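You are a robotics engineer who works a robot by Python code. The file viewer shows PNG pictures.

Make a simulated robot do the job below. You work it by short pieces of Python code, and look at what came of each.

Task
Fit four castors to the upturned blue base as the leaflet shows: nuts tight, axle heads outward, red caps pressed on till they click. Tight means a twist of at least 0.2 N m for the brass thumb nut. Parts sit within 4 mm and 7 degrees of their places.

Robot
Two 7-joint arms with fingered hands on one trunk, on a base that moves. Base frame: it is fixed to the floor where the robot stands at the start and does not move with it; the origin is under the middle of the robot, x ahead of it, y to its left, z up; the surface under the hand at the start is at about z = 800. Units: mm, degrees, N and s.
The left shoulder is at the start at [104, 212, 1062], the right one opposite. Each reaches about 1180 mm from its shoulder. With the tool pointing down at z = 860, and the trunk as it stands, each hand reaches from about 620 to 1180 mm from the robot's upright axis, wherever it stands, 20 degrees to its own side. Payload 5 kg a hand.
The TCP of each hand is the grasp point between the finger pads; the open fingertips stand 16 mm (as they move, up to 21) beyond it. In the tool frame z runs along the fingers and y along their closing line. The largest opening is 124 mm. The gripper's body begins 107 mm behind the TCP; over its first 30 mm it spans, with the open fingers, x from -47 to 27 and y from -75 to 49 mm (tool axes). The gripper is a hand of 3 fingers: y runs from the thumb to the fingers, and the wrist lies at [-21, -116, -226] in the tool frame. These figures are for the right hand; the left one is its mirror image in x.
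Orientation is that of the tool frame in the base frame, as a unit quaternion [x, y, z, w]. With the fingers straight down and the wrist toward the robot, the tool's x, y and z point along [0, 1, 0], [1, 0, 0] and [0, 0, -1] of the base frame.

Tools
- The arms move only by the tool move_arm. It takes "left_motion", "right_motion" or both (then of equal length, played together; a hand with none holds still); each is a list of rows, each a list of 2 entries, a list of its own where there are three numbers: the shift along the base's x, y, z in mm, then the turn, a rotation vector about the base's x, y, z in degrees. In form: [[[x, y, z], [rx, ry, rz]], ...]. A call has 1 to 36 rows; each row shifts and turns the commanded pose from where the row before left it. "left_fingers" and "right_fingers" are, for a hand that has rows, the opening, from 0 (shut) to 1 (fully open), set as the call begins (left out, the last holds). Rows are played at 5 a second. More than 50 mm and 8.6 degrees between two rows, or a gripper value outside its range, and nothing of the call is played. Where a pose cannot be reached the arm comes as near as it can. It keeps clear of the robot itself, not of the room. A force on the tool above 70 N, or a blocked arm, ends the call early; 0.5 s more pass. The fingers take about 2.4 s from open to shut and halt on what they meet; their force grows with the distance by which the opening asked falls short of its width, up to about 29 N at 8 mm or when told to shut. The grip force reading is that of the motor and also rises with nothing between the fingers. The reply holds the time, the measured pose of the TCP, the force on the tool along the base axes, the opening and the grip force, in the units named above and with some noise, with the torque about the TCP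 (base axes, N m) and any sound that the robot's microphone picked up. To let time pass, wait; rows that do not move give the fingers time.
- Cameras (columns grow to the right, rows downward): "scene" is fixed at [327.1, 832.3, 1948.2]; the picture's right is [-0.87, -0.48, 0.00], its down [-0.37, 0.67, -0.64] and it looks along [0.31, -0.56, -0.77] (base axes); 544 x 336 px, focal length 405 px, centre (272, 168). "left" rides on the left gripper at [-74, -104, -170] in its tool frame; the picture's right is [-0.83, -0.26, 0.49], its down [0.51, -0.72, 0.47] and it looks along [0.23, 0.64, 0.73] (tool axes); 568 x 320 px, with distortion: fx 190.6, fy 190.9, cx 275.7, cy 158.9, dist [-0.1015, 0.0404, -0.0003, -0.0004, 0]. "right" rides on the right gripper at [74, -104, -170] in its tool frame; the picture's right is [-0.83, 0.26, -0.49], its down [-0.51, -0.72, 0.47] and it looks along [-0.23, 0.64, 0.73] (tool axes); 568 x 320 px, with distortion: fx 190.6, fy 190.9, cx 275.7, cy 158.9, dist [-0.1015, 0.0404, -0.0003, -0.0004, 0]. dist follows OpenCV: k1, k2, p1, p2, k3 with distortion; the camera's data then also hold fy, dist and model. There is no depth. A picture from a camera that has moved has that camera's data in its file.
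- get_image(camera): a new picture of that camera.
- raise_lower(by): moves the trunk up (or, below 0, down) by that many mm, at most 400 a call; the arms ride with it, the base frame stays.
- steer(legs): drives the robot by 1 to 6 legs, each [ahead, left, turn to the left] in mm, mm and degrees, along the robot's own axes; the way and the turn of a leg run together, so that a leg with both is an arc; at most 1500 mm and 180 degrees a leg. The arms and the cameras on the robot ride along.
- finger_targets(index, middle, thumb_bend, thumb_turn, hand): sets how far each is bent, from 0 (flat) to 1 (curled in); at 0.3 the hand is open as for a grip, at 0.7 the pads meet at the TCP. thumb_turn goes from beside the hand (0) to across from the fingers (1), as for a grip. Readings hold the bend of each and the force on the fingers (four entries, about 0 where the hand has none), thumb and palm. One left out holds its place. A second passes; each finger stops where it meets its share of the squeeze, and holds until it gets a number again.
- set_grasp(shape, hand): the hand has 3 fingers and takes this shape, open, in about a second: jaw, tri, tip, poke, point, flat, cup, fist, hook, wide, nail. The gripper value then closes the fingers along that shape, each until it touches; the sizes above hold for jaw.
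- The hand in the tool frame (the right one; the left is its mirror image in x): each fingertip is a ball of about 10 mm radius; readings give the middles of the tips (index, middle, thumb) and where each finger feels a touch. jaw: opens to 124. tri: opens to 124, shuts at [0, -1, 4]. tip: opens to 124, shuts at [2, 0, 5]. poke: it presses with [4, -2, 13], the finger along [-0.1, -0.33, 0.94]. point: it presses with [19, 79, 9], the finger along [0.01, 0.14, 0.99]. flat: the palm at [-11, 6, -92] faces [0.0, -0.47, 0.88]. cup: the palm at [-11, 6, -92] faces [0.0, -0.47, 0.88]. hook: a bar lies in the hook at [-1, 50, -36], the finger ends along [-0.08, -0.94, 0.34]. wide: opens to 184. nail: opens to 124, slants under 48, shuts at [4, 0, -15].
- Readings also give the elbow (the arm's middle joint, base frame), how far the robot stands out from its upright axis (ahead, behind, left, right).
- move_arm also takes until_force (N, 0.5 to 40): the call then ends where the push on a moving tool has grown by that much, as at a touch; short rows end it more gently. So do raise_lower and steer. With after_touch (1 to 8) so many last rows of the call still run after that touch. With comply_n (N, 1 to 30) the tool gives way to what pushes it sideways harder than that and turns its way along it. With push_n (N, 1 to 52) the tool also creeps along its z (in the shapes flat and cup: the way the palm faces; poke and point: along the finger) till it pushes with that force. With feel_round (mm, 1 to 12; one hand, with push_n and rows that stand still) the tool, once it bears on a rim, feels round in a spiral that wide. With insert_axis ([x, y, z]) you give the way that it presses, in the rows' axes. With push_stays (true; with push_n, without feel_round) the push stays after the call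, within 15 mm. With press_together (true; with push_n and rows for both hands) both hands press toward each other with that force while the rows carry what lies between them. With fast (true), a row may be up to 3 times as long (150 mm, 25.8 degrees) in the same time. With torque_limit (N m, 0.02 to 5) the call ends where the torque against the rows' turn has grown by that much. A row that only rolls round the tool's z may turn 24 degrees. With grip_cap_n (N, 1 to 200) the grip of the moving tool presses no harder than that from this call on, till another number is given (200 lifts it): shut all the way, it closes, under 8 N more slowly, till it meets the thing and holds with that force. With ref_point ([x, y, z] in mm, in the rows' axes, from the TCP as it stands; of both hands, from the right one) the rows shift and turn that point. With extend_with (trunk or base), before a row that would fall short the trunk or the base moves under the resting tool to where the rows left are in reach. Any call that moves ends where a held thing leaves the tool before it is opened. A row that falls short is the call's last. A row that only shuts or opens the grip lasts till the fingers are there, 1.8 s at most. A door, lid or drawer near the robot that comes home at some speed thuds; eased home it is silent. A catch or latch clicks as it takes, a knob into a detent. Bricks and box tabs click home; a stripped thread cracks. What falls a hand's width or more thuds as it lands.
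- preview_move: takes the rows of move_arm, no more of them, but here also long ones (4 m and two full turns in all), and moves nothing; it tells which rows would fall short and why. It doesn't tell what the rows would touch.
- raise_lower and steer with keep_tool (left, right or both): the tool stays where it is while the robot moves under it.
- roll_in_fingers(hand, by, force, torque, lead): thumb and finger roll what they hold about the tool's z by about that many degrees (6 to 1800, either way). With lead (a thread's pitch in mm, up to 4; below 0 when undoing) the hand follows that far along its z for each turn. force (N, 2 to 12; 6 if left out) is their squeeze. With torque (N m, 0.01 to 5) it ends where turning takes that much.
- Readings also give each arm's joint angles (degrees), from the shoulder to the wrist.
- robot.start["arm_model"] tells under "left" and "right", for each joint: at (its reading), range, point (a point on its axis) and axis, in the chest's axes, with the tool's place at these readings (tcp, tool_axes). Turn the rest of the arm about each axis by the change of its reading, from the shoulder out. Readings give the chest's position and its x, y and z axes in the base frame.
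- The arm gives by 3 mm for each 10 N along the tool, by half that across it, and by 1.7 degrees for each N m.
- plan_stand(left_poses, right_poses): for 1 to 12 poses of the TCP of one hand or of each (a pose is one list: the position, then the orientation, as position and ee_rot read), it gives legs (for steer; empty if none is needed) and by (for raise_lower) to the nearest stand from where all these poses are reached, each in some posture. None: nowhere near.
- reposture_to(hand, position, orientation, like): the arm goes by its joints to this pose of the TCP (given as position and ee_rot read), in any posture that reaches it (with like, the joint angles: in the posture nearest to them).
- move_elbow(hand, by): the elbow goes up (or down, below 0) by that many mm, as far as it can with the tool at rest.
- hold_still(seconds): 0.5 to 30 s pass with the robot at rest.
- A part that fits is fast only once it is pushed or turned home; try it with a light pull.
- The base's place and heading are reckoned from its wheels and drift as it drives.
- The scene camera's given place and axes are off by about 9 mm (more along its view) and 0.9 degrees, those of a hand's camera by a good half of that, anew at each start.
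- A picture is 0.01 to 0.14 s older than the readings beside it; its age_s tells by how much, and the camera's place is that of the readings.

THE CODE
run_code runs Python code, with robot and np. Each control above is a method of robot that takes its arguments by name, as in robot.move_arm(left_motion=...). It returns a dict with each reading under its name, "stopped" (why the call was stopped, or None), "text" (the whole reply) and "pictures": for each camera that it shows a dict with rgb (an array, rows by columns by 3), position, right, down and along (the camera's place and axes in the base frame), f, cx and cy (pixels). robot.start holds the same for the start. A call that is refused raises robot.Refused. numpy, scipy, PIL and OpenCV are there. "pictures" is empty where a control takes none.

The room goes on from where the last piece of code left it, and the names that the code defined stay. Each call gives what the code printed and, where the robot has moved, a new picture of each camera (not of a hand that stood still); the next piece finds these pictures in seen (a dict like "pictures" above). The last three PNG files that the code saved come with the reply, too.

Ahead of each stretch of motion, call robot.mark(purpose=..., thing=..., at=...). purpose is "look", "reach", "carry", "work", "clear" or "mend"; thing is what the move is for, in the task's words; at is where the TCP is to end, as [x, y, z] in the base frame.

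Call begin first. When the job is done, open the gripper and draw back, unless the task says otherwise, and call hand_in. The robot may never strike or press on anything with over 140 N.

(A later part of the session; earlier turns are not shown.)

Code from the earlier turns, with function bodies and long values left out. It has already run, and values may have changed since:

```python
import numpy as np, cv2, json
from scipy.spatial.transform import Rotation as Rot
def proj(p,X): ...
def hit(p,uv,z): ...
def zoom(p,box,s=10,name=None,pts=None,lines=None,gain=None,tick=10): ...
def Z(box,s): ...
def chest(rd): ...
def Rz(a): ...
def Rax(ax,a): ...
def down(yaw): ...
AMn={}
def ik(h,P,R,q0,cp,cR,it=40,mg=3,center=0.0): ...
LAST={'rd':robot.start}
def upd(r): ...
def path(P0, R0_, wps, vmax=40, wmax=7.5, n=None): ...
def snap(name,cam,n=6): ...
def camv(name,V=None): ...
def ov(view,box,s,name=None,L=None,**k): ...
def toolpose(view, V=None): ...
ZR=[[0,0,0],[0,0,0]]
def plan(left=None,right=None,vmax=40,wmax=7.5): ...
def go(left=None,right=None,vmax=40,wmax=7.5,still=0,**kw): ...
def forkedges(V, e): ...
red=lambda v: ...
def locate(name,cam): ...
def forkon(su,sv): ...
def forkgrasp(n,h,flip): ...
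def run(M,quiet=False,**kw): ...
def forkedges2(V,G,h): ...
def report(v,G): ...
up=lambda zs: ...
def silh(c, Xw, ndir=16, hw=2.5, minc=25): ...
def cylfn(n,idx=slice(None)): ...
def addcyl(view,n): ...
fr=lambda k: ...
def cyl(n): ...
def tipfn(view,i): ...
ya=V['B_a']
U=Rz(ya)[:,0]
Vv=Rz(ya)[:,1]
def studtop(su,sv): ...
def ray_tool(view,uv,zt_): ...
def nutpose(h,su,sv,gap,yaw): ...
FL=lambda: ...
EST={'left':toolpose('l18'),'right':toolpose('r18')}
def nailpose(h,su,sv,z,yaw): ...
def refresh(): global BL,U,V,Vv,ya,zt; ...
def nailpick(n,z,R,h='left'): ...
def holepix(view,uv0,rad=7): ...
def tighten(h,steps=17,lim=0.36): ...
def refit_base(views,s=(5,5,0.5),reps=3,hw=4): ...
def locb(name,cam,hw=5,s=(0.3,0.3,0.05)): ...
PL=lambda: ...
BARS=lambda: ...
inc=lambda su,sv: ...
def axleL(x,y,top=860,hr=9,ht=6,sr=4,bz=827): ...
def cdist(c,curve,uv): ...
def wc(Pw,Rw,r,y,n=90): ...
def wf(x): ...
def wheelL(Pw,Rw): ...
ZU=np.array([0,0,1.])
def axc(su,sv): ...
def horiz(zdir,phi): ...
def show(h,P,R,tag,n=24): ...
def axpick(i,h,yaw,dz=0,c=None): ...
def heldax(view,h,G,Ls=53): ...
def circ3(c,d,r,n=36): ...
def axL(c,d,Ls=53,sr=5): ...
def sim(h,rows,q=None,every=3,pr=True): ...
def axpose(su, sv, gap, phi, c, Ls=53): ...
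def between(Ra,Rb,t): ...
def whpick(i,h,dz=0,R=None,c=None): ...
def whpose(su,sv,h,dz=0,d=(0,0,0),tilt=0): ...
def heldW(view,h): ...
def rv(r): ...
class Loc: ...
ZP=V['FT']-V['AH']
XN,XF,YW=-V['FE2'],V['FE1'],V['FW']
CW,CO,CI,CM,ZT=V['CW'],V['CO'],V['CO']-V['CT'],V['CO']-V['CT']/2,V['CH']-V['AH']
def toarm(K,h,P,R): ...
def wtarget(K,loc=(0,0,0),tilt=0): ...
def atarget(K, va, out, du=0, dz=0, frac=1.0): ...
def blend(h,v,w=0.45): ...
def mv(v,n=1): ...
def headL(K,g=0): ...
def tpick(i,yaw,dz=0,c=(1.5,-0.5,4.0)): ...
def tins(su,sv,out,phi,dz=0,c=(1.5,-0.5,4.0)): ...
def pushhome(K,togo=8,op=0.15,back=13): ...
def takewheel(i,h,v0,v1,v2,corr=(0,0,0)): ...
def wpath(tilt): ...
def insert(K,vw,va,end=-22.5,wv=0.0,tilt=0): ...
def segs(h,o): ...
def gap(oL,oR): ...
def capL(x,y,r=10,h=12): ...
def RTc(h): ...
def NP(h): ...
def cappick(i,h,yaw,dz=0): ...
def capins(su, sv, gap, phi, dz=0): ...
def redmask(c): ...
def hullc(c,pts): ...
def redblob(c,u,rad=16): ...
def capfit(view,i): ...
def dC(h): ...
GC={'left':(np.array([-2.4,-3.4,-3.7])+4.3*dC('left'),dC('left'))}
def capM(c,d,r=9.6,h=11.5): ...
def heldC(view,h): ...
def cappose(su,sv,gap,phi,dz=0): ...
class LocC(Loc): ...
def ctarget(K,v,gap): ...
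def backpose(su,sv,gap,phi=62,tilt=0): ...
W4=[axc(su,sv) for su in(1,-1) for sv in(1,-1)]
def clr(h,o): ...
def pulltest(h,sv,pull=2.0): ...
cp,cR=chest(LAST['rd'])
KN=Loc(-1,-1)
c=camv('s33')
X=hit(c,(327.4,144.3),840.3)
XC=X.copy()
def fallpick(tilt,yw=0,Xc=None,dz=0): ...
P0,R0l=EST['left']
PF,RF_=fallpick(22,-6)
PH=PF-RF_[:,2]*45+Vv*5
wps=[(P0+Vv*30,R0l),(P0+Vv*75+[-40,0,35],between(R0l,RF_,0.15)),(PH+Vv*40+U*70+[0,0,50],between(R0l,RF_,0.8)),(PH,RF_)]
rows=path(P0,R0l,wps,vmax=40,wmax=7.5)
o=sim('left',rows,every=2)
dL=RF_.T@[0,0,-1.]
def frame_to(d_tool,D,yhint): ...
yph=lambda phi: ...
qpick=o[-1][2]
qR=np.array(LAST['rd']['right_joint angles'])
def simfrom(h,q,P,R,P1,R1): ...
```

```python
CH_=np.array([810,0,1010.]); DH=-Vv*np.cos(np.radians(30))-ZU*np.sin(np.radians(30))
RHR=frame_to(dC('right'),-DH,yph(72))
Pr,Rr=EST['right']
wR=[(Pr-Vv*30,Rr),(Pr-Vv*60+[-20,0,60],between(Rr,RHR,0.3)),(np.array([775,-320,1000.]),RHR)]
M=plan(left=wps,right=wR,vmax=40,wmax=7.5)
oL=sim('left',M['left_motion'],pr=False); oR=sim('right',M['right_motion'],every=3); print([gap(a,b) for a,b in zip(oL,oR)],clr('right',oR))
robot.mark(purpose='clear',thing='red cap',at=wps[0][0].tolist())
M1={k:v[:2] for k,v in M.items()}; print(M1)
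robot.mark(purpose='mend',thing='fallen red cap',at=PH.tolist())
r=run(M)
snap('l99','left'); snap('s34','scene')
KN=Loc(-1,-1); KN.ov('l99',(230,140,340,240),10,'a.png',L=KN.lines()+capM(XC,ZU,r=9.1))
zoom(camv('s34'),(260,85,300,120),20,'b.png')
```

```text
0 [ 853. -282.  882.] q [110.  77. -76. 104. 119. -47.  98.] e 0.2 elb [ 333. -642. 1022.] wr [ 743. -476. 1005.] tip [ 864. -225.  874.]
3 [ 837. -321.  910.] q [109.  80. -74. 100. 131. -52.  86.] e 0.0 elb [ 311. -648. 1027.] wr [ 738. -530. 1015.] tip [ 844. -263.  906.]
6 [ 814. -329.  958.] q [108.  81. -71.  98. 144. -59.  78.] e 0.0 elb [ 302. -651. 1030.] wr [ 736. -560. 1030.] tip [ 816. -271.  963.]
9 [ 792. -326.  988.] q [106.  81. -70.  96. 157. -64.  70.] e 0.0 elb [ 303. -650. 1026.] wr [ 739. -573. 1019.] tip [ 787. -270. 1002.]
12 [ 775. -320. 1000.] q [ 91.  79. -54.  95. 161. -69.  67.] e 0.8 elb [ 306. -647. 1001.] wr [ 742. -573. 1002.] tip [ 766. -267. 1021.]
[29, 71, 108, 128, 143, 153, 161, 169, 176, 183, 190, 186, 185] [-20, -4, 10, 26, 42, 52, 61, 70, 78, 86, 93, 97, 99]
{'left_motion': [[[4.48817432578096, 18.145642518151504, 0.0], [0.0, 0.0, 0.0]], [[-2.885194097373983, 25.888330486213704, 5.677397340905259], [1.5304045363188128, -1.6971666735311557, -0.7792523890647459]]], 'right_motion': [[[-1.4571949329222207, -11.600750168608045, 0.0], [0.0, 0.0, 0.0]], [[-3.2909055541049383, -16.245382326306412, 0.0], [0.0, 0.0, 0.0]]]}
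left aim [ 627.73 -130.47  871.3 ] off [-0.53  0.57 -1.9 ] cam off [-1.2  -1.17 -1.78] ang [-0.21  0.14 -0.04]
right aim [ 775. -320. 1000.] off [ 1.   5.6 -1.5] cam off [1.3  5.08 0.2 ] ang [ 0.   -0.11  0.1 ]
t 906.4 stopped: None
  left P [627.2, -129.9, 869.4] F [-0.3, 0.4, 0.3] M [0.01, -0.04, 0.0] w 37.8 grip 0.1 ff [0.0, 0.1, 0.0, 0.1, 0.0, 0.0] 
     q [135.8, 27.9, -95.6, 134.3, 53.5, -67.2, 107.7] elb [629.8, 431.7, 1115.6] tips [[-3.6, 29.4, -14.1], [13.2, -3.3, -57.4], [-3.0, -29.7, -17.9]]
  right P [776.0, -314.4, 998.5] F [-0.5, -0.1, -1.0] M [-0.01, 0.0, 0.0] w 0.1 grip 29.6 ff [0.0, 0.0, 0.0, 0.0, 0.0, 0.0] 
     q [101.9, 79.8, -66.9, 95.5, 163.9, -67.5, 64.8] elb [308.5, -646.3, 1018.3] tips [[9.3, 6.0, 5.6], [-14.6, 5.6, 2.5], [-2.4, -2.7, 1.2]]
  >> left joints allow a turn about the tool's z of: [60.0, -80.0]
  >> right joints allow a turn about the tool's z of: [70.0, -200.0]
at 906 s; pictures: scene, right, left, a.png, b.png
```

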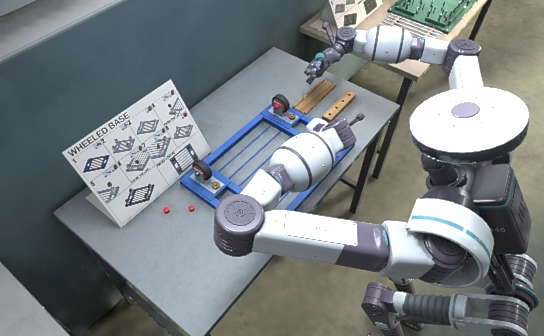

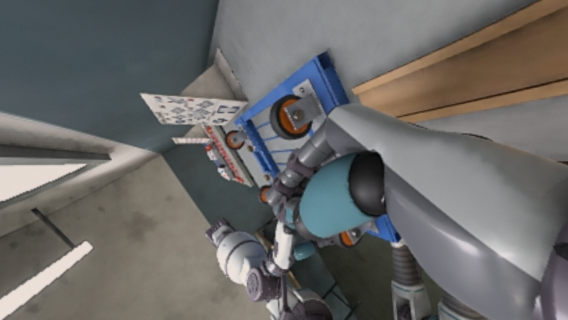

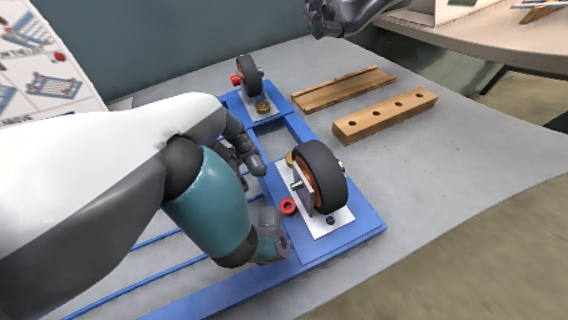

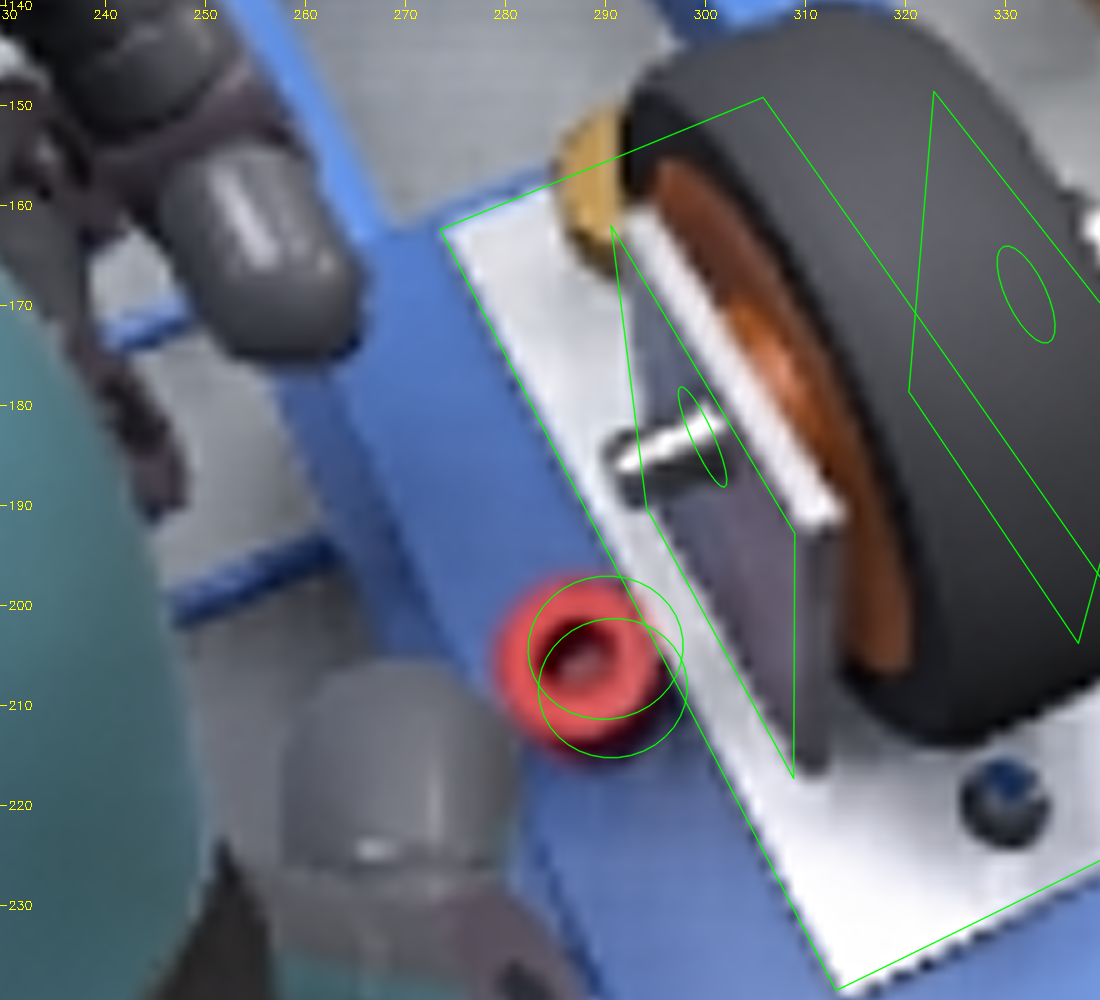

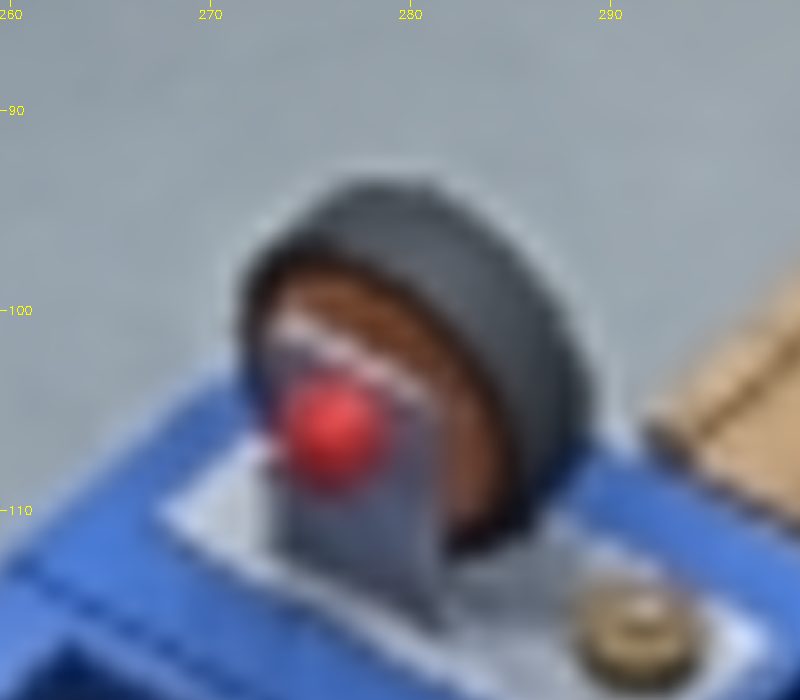

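```python
KN=Loc(-1,-1)
KN.add('l99',(230,140),10,[('p',[XN,-YW,ZP],(443,230)),('p',[XF,-YW,ZP],(838,995)),('p',[CW,-CO,ZT],(802,526)),('p',[CW,-CI,ZT],(845,517)),('p',[-CW,-CO,ZT],(621,220),0.5),('p',[CW,-CO,ZP],(800,778),0.5),('l',[[XF,-YW,ZP],[XF,YW,ZP]],[(1090,866)]),('l',[[XN,-YW,ZP],[XF,-YW,ZP]],[(530,405),(760,850)])])
KN.solve()
c=KN.cam('l99'); ztop=axc(-1,-1)[2]+ZP-4+11.5
XC=hit(c,Z((230,140),10)(577,655),ztop); print(XC,KN.loc(XC),ztop)
KN.ov('l99',(265,175,320,230),18,'a.png',L=KN.lines()+capM(XC,ZU,r=9.6)+[circ3(XC,ZU,4.5)],gain=True)
PF,RF_=fallpick(22,-6); PFa,RFa=toarm(KN,'left',PF,RF_); print(PF,PFa,EST['left'][0],toolpose('l99')[0])
```

```text
cost 6.4 n 15 {'leftt': [0.52, 0.28, -0.96], 'leftr': [-0.43, 0.01, 0.01]}
[ 620.38 -147.7   840.15] [  1.93  36.2  -39.04] 840.1521443440446
[ 623.41 -148.03  829.43] [ 622.89 -148.31  830.39] [ 627.43 -130.76  870.85] [ 626.53 -131.64  869.52]
at 906 s; pictures: a.png
```

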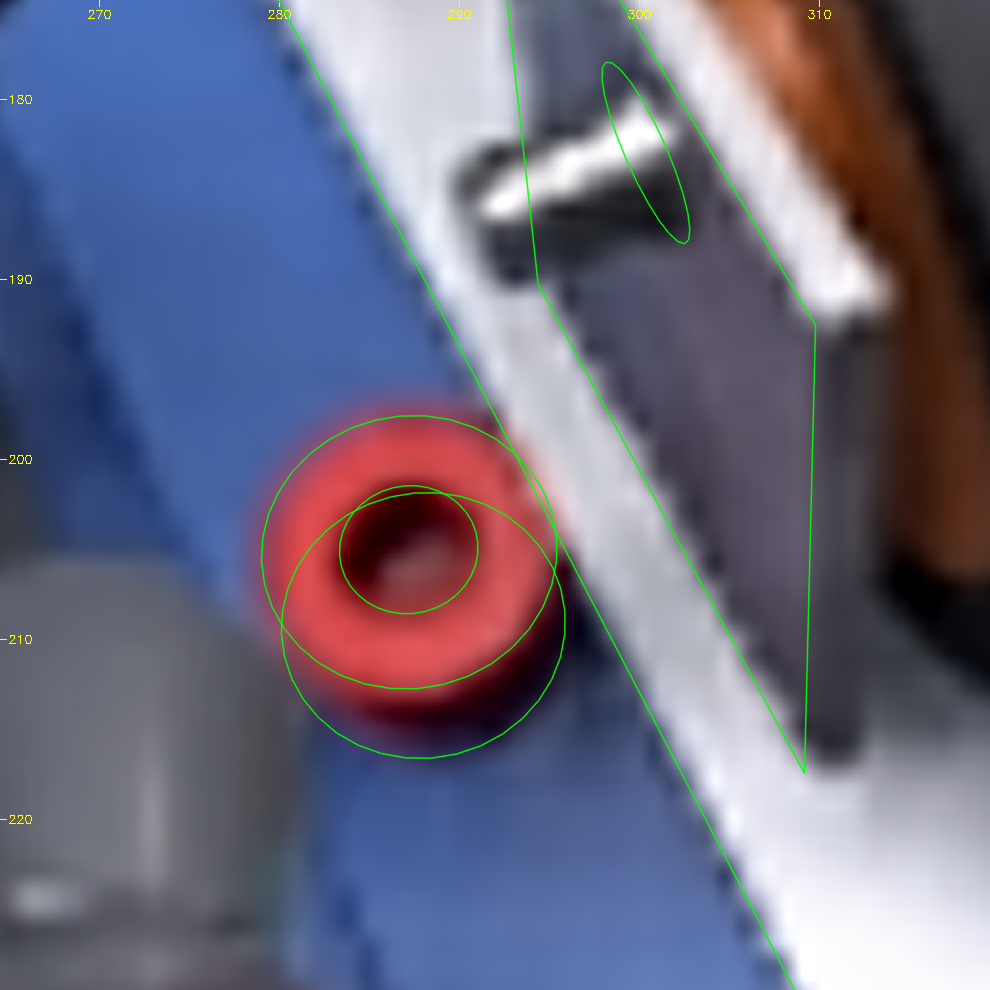

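```python
blend('left','l99',0.4)
PFa=PFa-0.6*RFa[:,0]
robot.mark(purpose='mend',thing='fallen red cap',at=PFa.tolist())
r=go(left=[(PFa-RFa[:,2]*12,RFa)],vmax=18,quiet=True)
r=go(left=[(PFa,RFa)],vmax=4,until_force=3)
snap('l100','left'); KN.ov('l100',(235,160,315,240),12,'a.png',L=KN.lines()+capM(XC,ZU,r=9.6))
P,R=toolpose('l100'); print(R.T@(XC-P))
```

```text
left aim [ 622.73 -148.85  830.61] off [-1.53 -0.25 -0.71] cam off [-1.27 -0.5   0.08] ang [-0.03  0.02  0.03]
t 908.8 stopped: None
  left P [621.2, -149.1, 829.9] F [-0.2, -0.6, 0.3] M [-0.03, -0.01, 0.01] w 37.8 grip 0.1 ff [0.0, 0.0, 0.0, 0.0, 0.1, 0.0] 
     q [132.5, 24.6, -98.2, 133.2, 48.0, -68.5, 110.2] elb [641.6, 410.0, 1090.3] tips [[-3.6, 29.4, -14.1], [13.2, -3.3, -57.4], [-3.0, -29.7, -17.9]]
  >> left joints allow a turn about the tool's z of: [360.0, -80.0]
[-2.3  -1.51 -9.27]
at 909 s; pictures: scene, left, a.png
```

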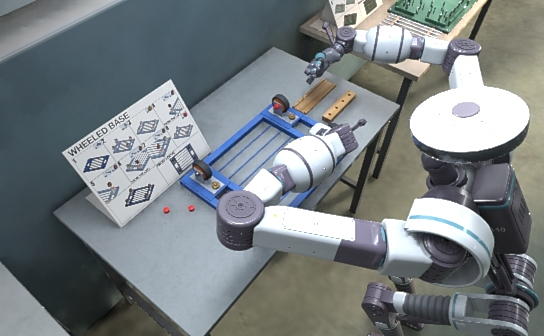

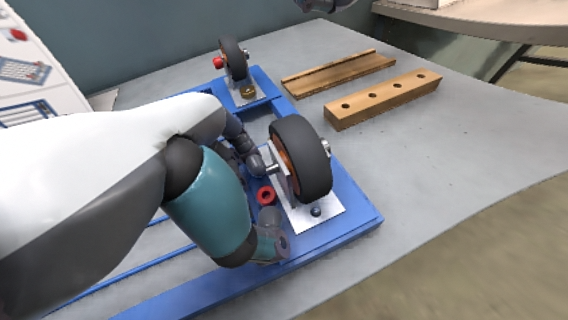

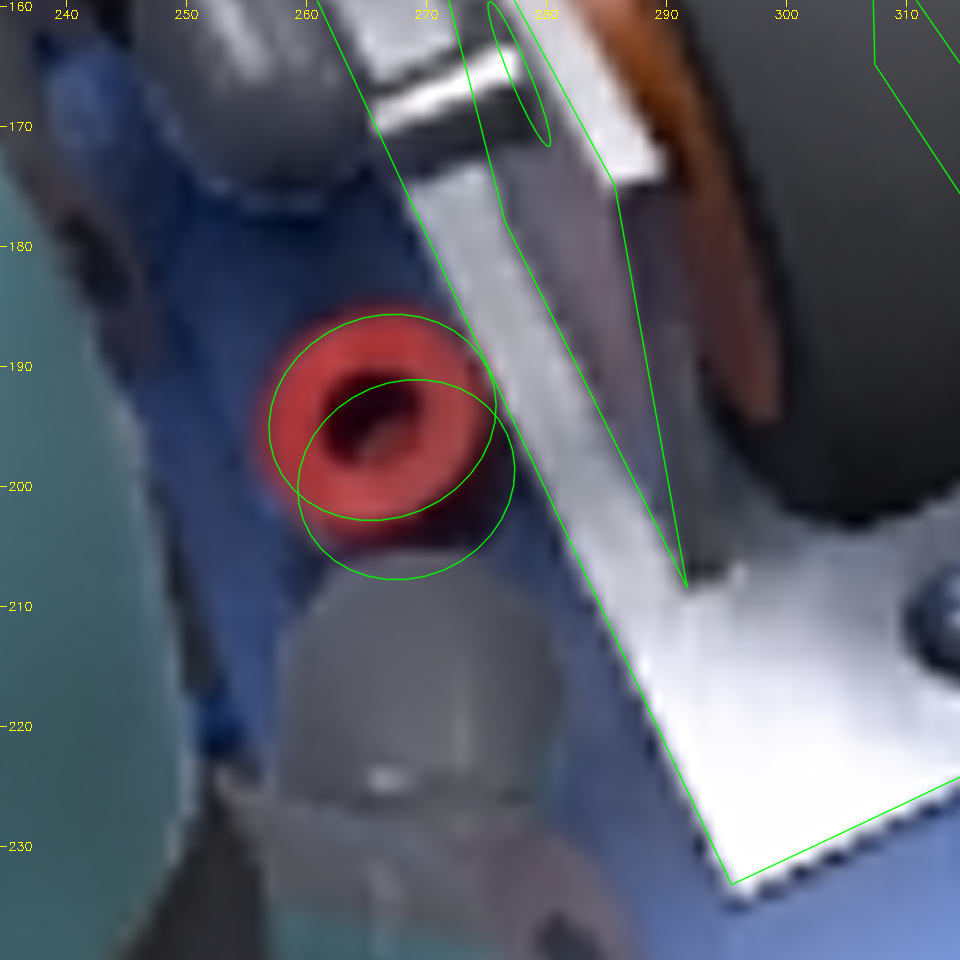

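```python
r=run({'left_motion':mv(Vv*1.4+np.array([0,0,-0.8]),1)+[ZR]*4},left_fingers=0,grip_cap_n=10)
print(r.get('left_touch'))
snap('l101','left'); KN.ov('l101',(235,160,315,240),12,'a.png',L=capM(XC,ZU,r=9.6))
```

```text
left aim [ 622.66 -147.59  829.83] off [-0.46 -1.51  0.67] cam off [-0.33 -0.26 -1.07] ang [ 0.13  0.11 -0.04]
t 910.3 stopped: None
  left P [622.2, -149.1, 830.5] F [-0.6, 1.0, 0.6] M [0.0, -0.01, 0.0] w 12.5 grip 10.4 ff [1.7, 0.0, 0.0, 0.1, 1.5, 0.0] 
     q [132.4, 24.7, -98.2, 133.1, 47.9, -68.4, 110.0] elb [643.4, 406.3, 1089.7] tips [[-6.6, 13.4, -13.6], [13.2, -3.3, -57.4], [-3.3, -20.6, -17.7]]
  >> left joints allow a turn about the tool's z of: [360.0, -80.0]
[[-3.8, 5.9, -13.0], None, [-4.1, -13.0, -12.3]]
at 911 s; pictures: scene, left, a.png
```

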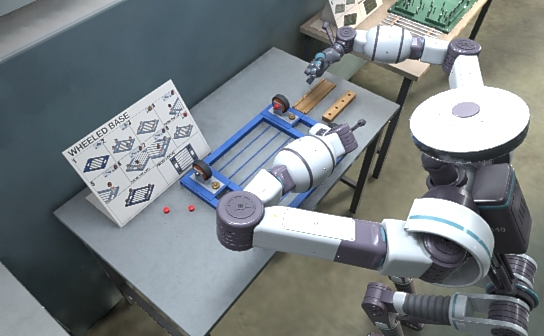

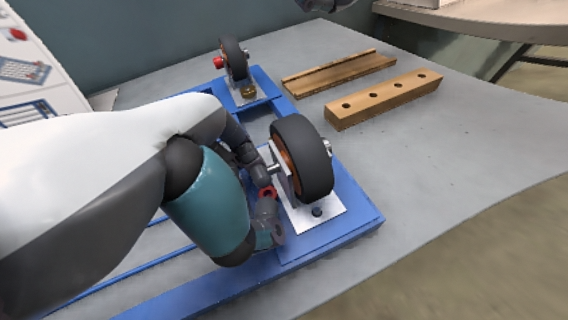

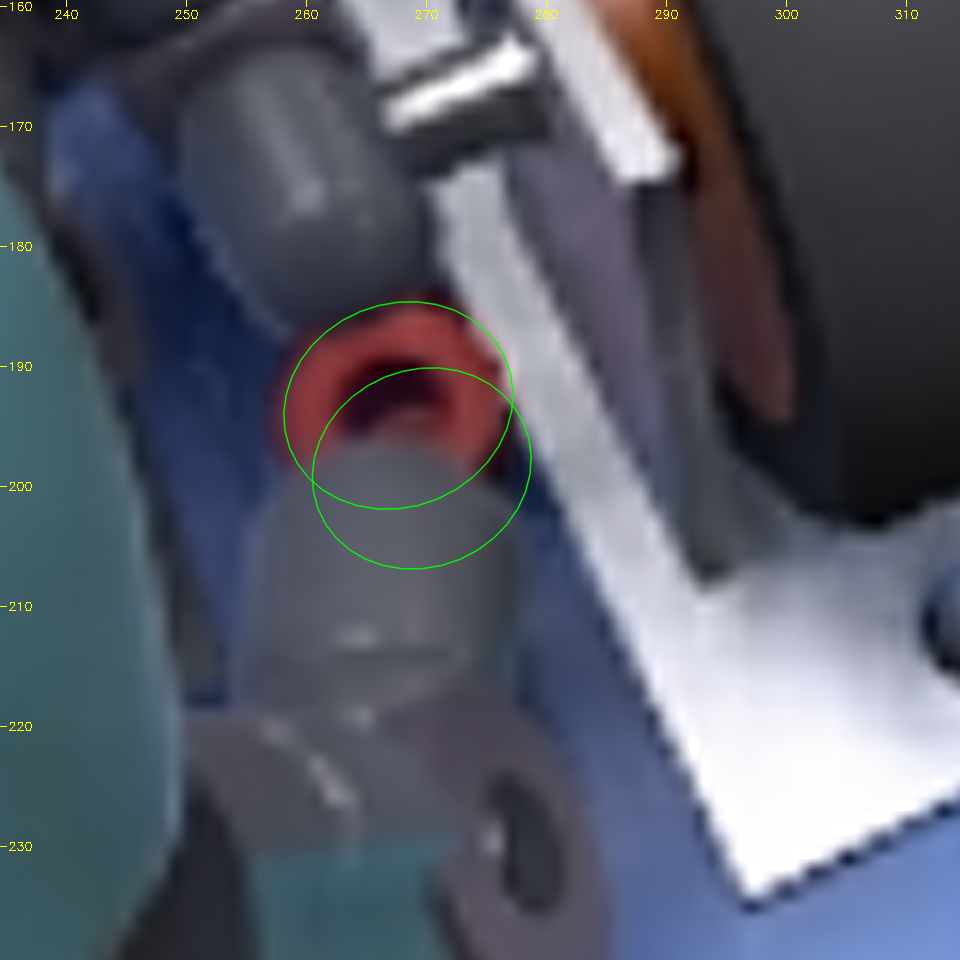

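```python
r=run({'left_motion':[ZR]*3},left_fingers=0,grip_cap_n=12)
print(r.get('left_touch'))
snap('l102','left'); KN.ov('l102',(235,160,315,240),12,'a.png',L=capM(XC,ZU,r=9.6))
```

```text
left aim [ 622.58 -147.66  829.56] off [ 1.02 -0.34  0.94] cam off [-0.84 -0.73 -0.28] ang [-0.02 -0.02 -0.05]
t 915.6 stopped: None
  left P [623.6, -148.0, 830.5] F [-0.1, 0.8, 0.0] M [-0.01, 0.0, -0.02] w 9.1 grip 12.1 ff [10.1, 0.0, 0.1, 0.0, 10.8, 0.0] 
     q [132.4, 24.8, -98.2, 133.2, 47.9, -68.3, 110.0] elb [641.8, 411.6, 1091.8] tips [[-6.6, 13.4, -13.6], [11.8, -1.7, -71.3], [-4.2, -20.4, -16.1]]
  >> left joints allow a turn about the tool's z of: [360.0, -80.0]
[[-4.4, 6.0, -9.2], None, [-5.2, -11.3, -9.0]]
at 916 s; pictures: scene, a.png
```

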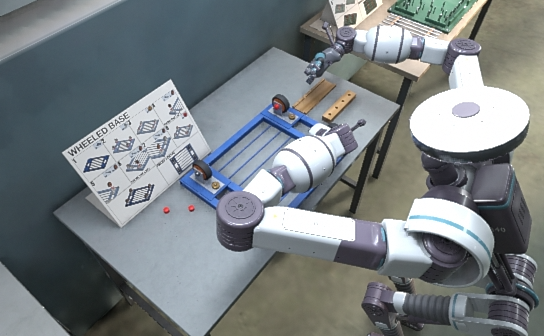

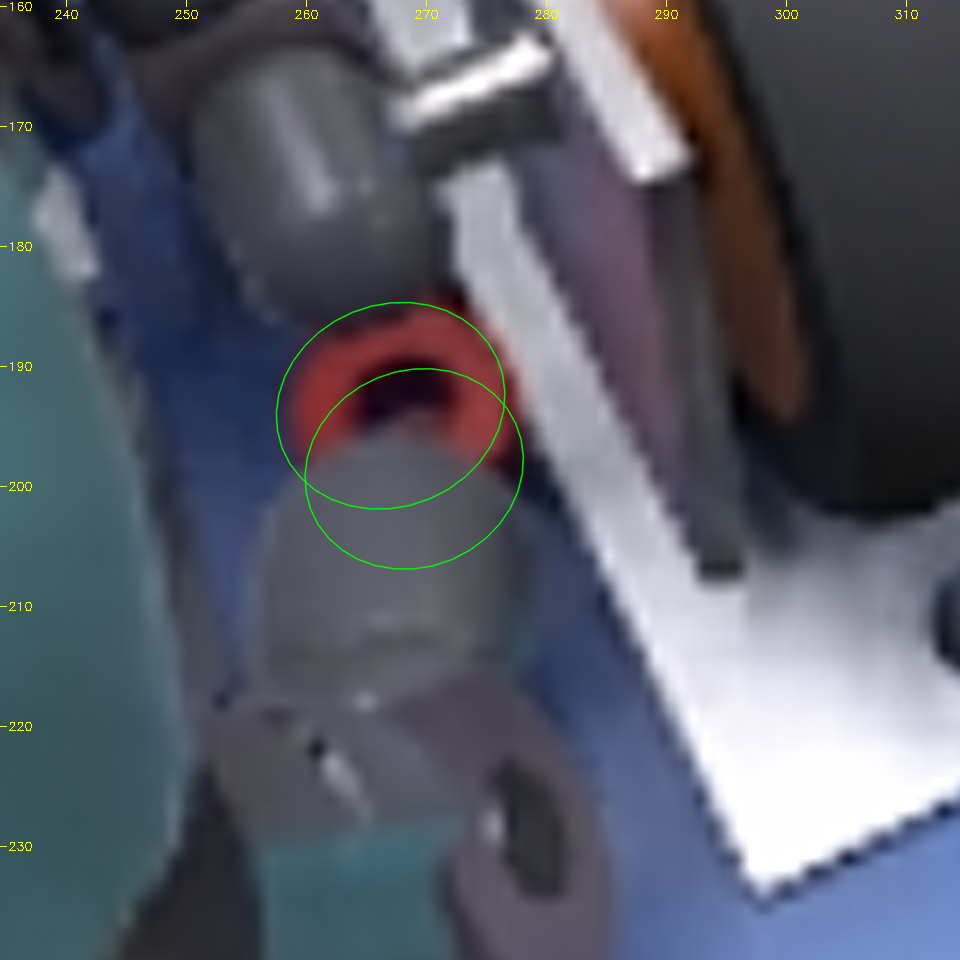

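```python
GC['right']=(GC['left'][0]*[-1,1,1],dC('right'))
dL=RFa.T@[0,0,-1.]; rimL=np.array([-3.9,-2.8,-10.0])
RHL=frame_to(dL,DH,yph(20)); PHL=CH_-RHL@rimL
PHR=CH_-RHR@GC['right'][0]
P0,R0l=EST['left']
wL=[(P0-R0l[:,2]*25,R0l),(P0+Vv*55+[10,0,95],between(R0l,RHL,0.15)),(PHL+[-60,-10,-10],between(R0l,RHL,0.7)),(PHL,RHL)]
Pr,Rr=EST['right']
wR=[(PHR+DH*110+[0,0,35],RHR),(PHR+DH*40,RHR)]
M=plan(left=wL,right=wR,vmax=35,wmax=7)
oL=sim('left',M['left_motion'],every=3); oR=sim('right',M['right_motion'],every=3); print([gap(a,b) for a,b in zip(oL,oR)],clr('left',oL),clr('right',oR))
```

```text
0 [ 624. -142.  845.] q [134.  26. -97. 134.  50. -68. 109.] e 0.4 elb [ 638.  418. 1101.] wr [ 542.  -11. 1047.] tip [ 618. -163.  791.]
3 [642. -94. 925.] q [136.  37. -91. 136.  60. -61. 107.] e 0.0 elb [ 591.  503. 1120.] wr [ 564.   61. 1110.] tip [ 634. -122.  875.]
6 [698. -44. 973.] q [131.  50. -86. 132.  65. -47. 107.] e 0.0 elb [ 528.  585. 1082.] wr [ 619.  152. 1114.] tip [689. -87. 935.]
9 [766. -16. 998.] q [124.  54. -82. 126.  67. -32. 111.] e 0.0 elb [ 500.  610. 1045.] wr [ 677.  206. 1085.] tip [759. -69. 976.]
12 [ 811.   -9. 1004.] q [118.  54. -79. 121.  63. -24. 121.] e 0.4 elb [ 500.  608. 1010.] wr [ 709.  219. 1050.] tip [807. -66. 995.]
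0 [ 775. -306.  999.] q [ 92.  79. -55.  96. 161. -67.  67.] e 0.0 elb [ 309. -645. 1002.] wr [ 743. -558. 1000.] tip [ 766. -253. 1020.]
3 [ 778. -235.  992.] q [ 93.  76. -56. 103. 158. -59.  71.] e 0.8 elb [ 329. -638.  989.] wr [ 745. -487.  993.] tip [ 769. -182. 1013.]
6 [ 784. -160.  987.] q [ 94.  71. -58. 107. 153. -51.  75.] e 0.9 elb [ 362. -624.  971.] wr [ 751. -412.  989.] tip [ 775. -107. 1008.]
9 [792. -86. 985.] q [ 97.  65. -61. 110. 147. -44.  82.] e 0.9 elb [ 405. -602.  956.] wr [ 759. -338.  987.] tip [ 783.  -33. 1006.]
12 [802. -33. 985.] q [100.  60. -64. 110. 142. -40.  86.] e 0.1 elb [ 441. -580.  948.] wr [ 770. -285.  987.] tip [ 793.   20. 1006.]
[172, 158, 150, 137, 118, 97, 76, 53, 30, 6, -17, -32, -39] [-23, -19, 3, 30, 56, 84, 113, 131, 117, 102, 86, 73, 66] [90, 79, 67, 52, 35, 21, 12, 9, 12, 19, 24, 28, 29]
at 916 s; pictures: none, as the robot has not moved
```

```python
def handpts(h):
    sx=-1 if h=='right' else 1
    L=[([-6,30,-15],11),([-6,52,-55],12),([-6,45,-100],14),([16,50,-55],12),([20,45,-100],14),([47,49,-107],0),([-27,49,-107],0),([47,49,-137],0),([-27,49,-137],0),([47,-75,-120],0),([-27,-75,-120],0),([0,-55,-60],15),([-3,-30,-17],11)]
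    return [(np.array(p,float)*[sx,1,1],r_) for p,r_ in L]
def wclr(h,o):
    out=[]
    for P,R,q,pts in o:
        g=1e9
        for p,r_ in handpts(h):
            X=P+R@p
            for w in W4:
                d=(X-w)@Rz(ya); g=min(g,np.hypot(max(np.hypot(d[0],d[2])-37.5,0),max(abs(d[1])-12,0))-r_)
        out.append(round(g))
    return out
CH_=np.array([805,0,1045.]); PHL=CH_-RHL@rimL; PHR=CH_-RHR@GC['right'][0]
wL=[(P0-R0l[:,2]*25,R0l),(P0+Vv*55+[10,0,100],between(R0l,RHL,0.15)),(PHL+[-60,-10,-20],between(R0l,RHL,0.7)),(PHL,RHL)]
wR=[(np.array([778,-240,1030.]),RHR),(PHR+DH*110+[0,0,45],RHR),(PHR+DH*40,RHR)]
M=plan(left=wL,right=wR,vmax=35,wmax=7)
oL=sim('left',M['left_motion'],every=4); oR=sim('right',M['right_motion'],every=4); print([gap(a,b) for a,b in zip(oL,oR)],wclr('left',oL),wclr('right',oR),clr('right',oR))
```

```text
0 [ 624. -143.  844.] q [134.  26. -97. 134.  50. -68. 109.] e 0.3 elb [ 639.  417. 1100.] wr [ 542.  -12. 1046.] tip [ 618. -163.  790.]
4 [649. -84. 942.] q [136.  40. -89. 136.  61. -59. 107.] e 0.0 elb [ 579.  522. 1117.] wr [ 571.   79. 1120.] tip [ 640. -116.  894.]
8 [ 725.  -27. 1008.] q [130.  53. -83. 130.  70. -41. 107.] e 0.0 elb [ 510.  602. 1077.] wr [ 643.  182. 1127.] tip [716. -75. 977.]
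12 [ 798.   -9. 1037.] q [122.  54. -79. 123.  68. -27. 119.] e 0.8 elb [ 499.  611. 1034.] wr [ 699.  219. 1091.] tip [ 794.  -66. 1026.]
13 [ 806.   -9. 1039.] q [121.  54. -78. 122.  67. -26. 121.] e 0.3 elb [ 501.  609. 1028.] wr [ 704.  219. 1085.] tip [ 802.  -66. 1030.]
0 [ 776. -308. 1006.] q [ 93.  79. -55.  96. 161. -67.  68.] e 0.0 elb [ 308. -645. 1004.] wr [ 743. -560. 1008.] tip [ 766. -255. 1027.]
4 [ 779. -223. 1030.] q [ 96.  75. -56. 104. 157. -58.  76.] e 0.7 elb [ 335. -637.  996.] wr [ 746. -475. 1032.] tip [ 769. -169. 1051.]
8 [ 783. -128. 1030.] q [ 99.  69. -58. 110. 150. -49.  83.] e 0.8 elb [ 380. -618.  978.] wr [ 751. -381. 1032.] tip [ 774.  -75. 1051.]
12 [ 795.  -42. 1022.] q [102.  61. -63. 111. 142. -41.  90.] e 0.4 elb [ 435. -587.  963.] wr [ 762. -294. 1024.] tip [ 786.   11. 1044.]
13 [ 797.  -33. 1020.] q [103.  61. -63. 111. 141. -40.  90.] e 0.1 elb [ 442. -582.  961.] wr [ 765. -285. 1022.] tip [ 788.   20. 1041.]
[175, 166, 157, 149, 139, 118, 96, 73, 49, 25, 1, -21, -34, -39] [16, 28, 47, 72, 97, 122, 148, 173, 177, 171, 158, 142, 130, 124] [97, 86, 73, 62, 53, 49, 38, 37, 36, 37, 44, 59, 72, 79] [96, 96, 94, 83, 71, 60, 52, 48, 49, 53, 58, 60, 60, 60]
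at 916 s; pictures: none, as the robot has not moved
```

```python
robot.mark(purpose='mend',thing='fallen red cap',at=PHL.tolist())
r=upd(robot.set_grasp(shape='nail',hand='right')); print(r['stopped'],r['right_gripper_width'])
r=run(M,right_fingers=0.3)
print(r.get('left_touch'))
snap('l103','left'); snap('r62','right')
def capG(view):
    P,R=toolpose(view); return P+R@rimL,R@dL
cG,dG=capG('l103'); LG=capM(cG+11.5*dG,dG,r=9.6)
ov('l103',(235,160,335,240),11,'a.png',L=LG); ov('r62',(215,160,315,240),11,'b.png',L=LG+capM(*heldC('r62','right'),r=9.6))
```

```text
None 113.6
left aim [ 806.05   -9.24 1038.95] off [0.15 0.84 1.15] cam off [ 0.82  1.51 -1.22] ang [ 0.24  0.26 -0.08]
right aim [ 797.1   -32.78 1020.27] off [ 2.    4.28 -1.17] cam off [ 1.77  5.13 -0.15] ang [ 0.02 -0.18  0.16]
t 920.6 stopped: None
  left P [806.2, -8.4, 1040.1] F [0.3, 0.4, 0.8] M [0.0, -0.01, 0.01] w 8.5 grip 12.0 ff [10.0, 0.0, 0.1, 0.0, 9.7, 0.0] 
     q [120.6, 54.1, -77.8, 121.7, 67.4, -26.5, 120.2] elb [499.1, 610.9, 1025.8] tips [[-6.6, 13.4, -13.6], [11.8, -1.7, -71.3], [-3.8, -18.5, -15.7]]
  right P [799.1, -28.5, 1019.1] F [0.2, 0.0, -0.7] M [-0.01, 0.0, 0.02] w 37.3 grip 0.0 ff [0.0, 0.0, 0.0, 0.0, 0.0, 0.1] 
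     q [106.7, 60.7, -68.4, 111.0, 144.6, -38.7, 87.7] elb [447.1, -584.7, 975.4] tips [[4.1, 29.2, -14.9], [-13.1, -4.3, -56.4], [2.7, -28.7, -16.1]]
  >> left joints allow a turn about the tool's z of: [360.0, -140.0]
  >> right joints allow a turn about the tool's z of: [100.0, -270.0]
[[-4.0, 6.4, -9.6], None, [-5.3, -11.4, -9.4]]
at 921 s; pictures: scene, right, left, a.png, b.png
```

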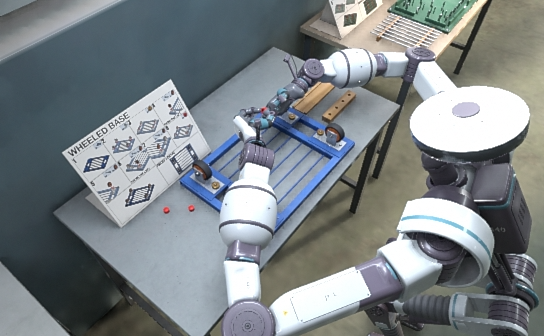

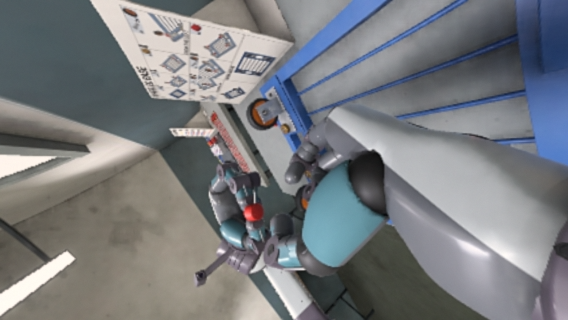

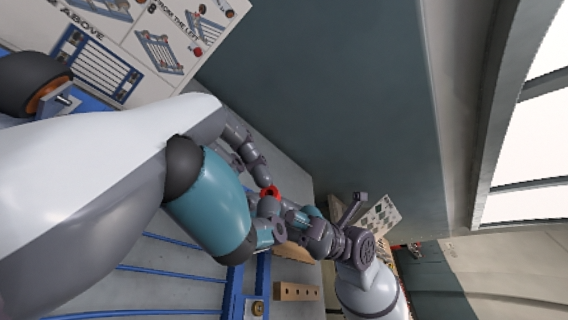

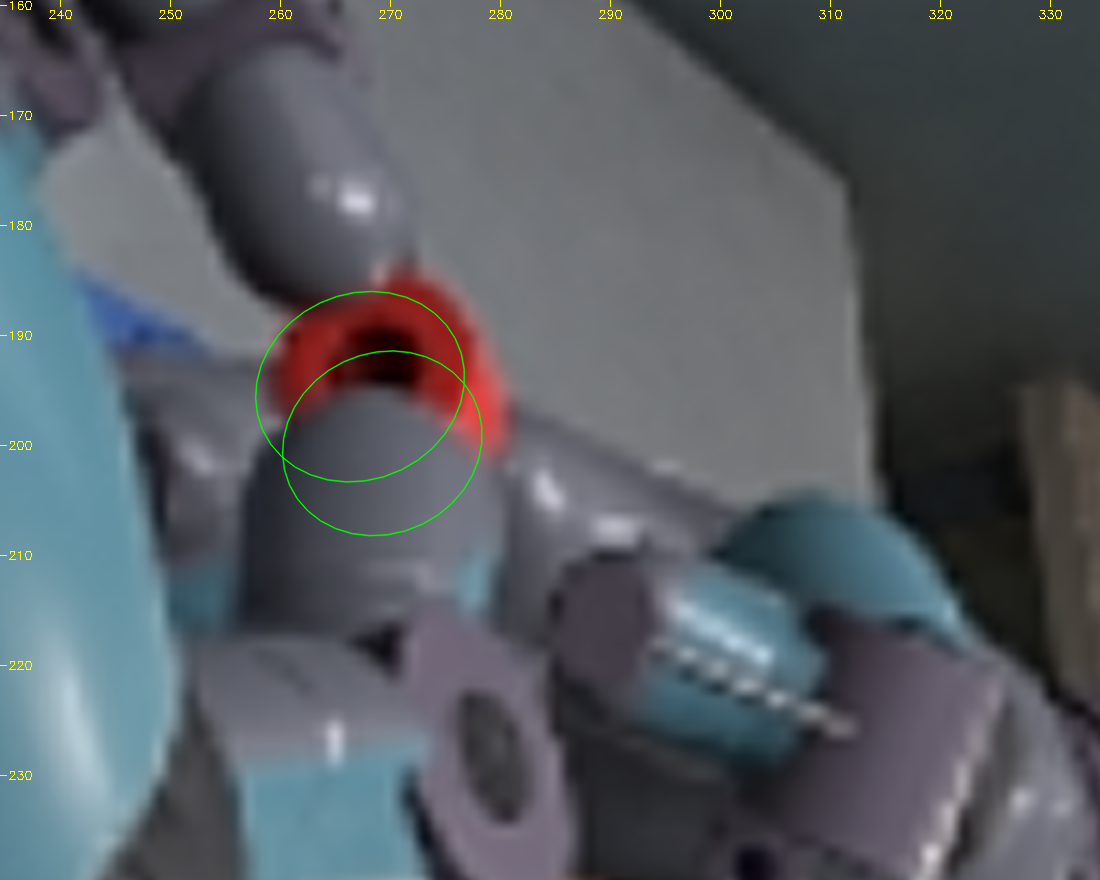

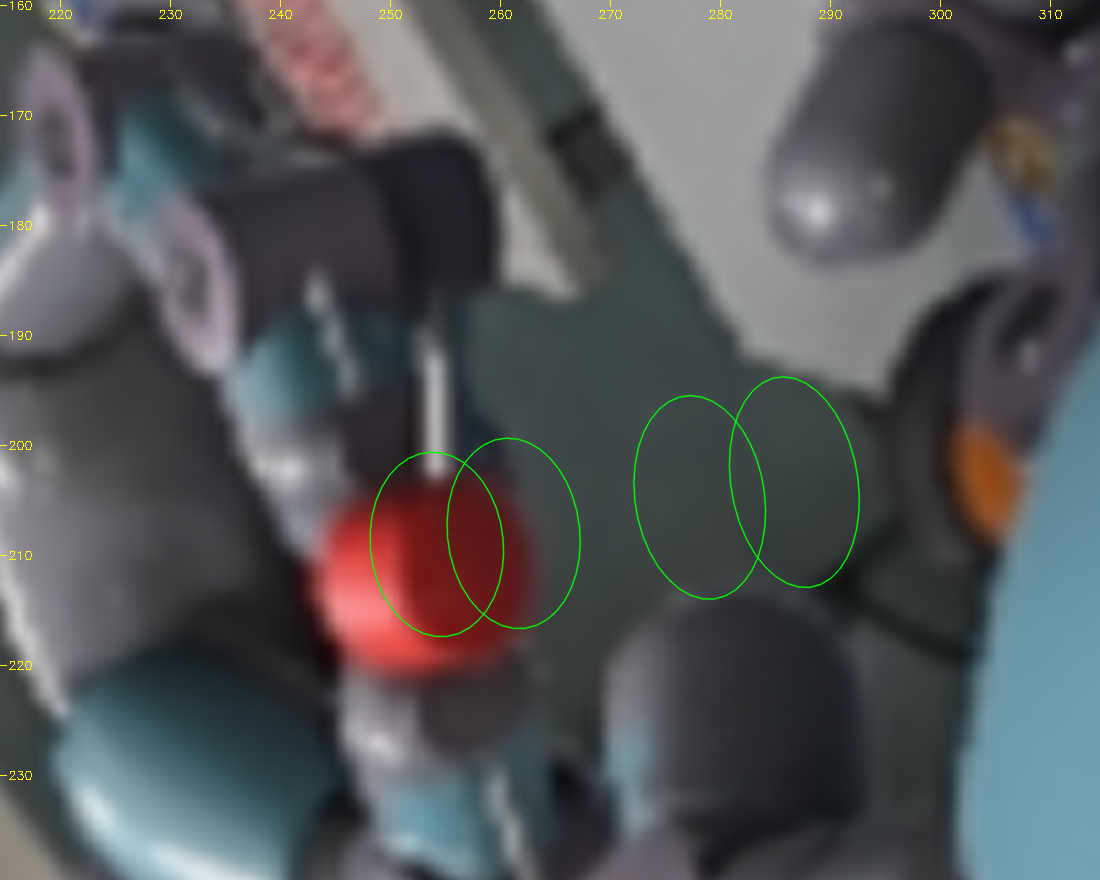

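```python
rd=LAST['rd']
def balls(c,P,R,tips,r=10):
    out=[]
    for t in tips:
        X=P+R@np.array(t); d=X-c['position']; d/=np.linalg.norm(d); out.append(circ3(X,d,r,40))
    return out
TL=np.array(rd['left_fingertips'])[[0,2]]; TR=np.array(rd['right_fingertips'])[[0,2]]
for v,box,nm in (('l103',(235,160,315,240),'a.png'),('r62',(230,160,310,240),'b.png')):
    c=camv(v); ov(v,box,14,nm,L=balls(c,*toolpose('l103'),TL)+balls(c,*toolpose('r62'),TR),gain=True)
print(toolpose('l103')[0],toolpose('r62')[0],EST['left'][0],EST['right'][0])
```

```text
[ 806.87   -7.73 1037.73] [ 798.86  -27.65 1020.12] [ 806.25   -8.86 1038.65] [ 797.54  -31.5  1020.23]
at 921 s; pictures: a.png, b.png
```

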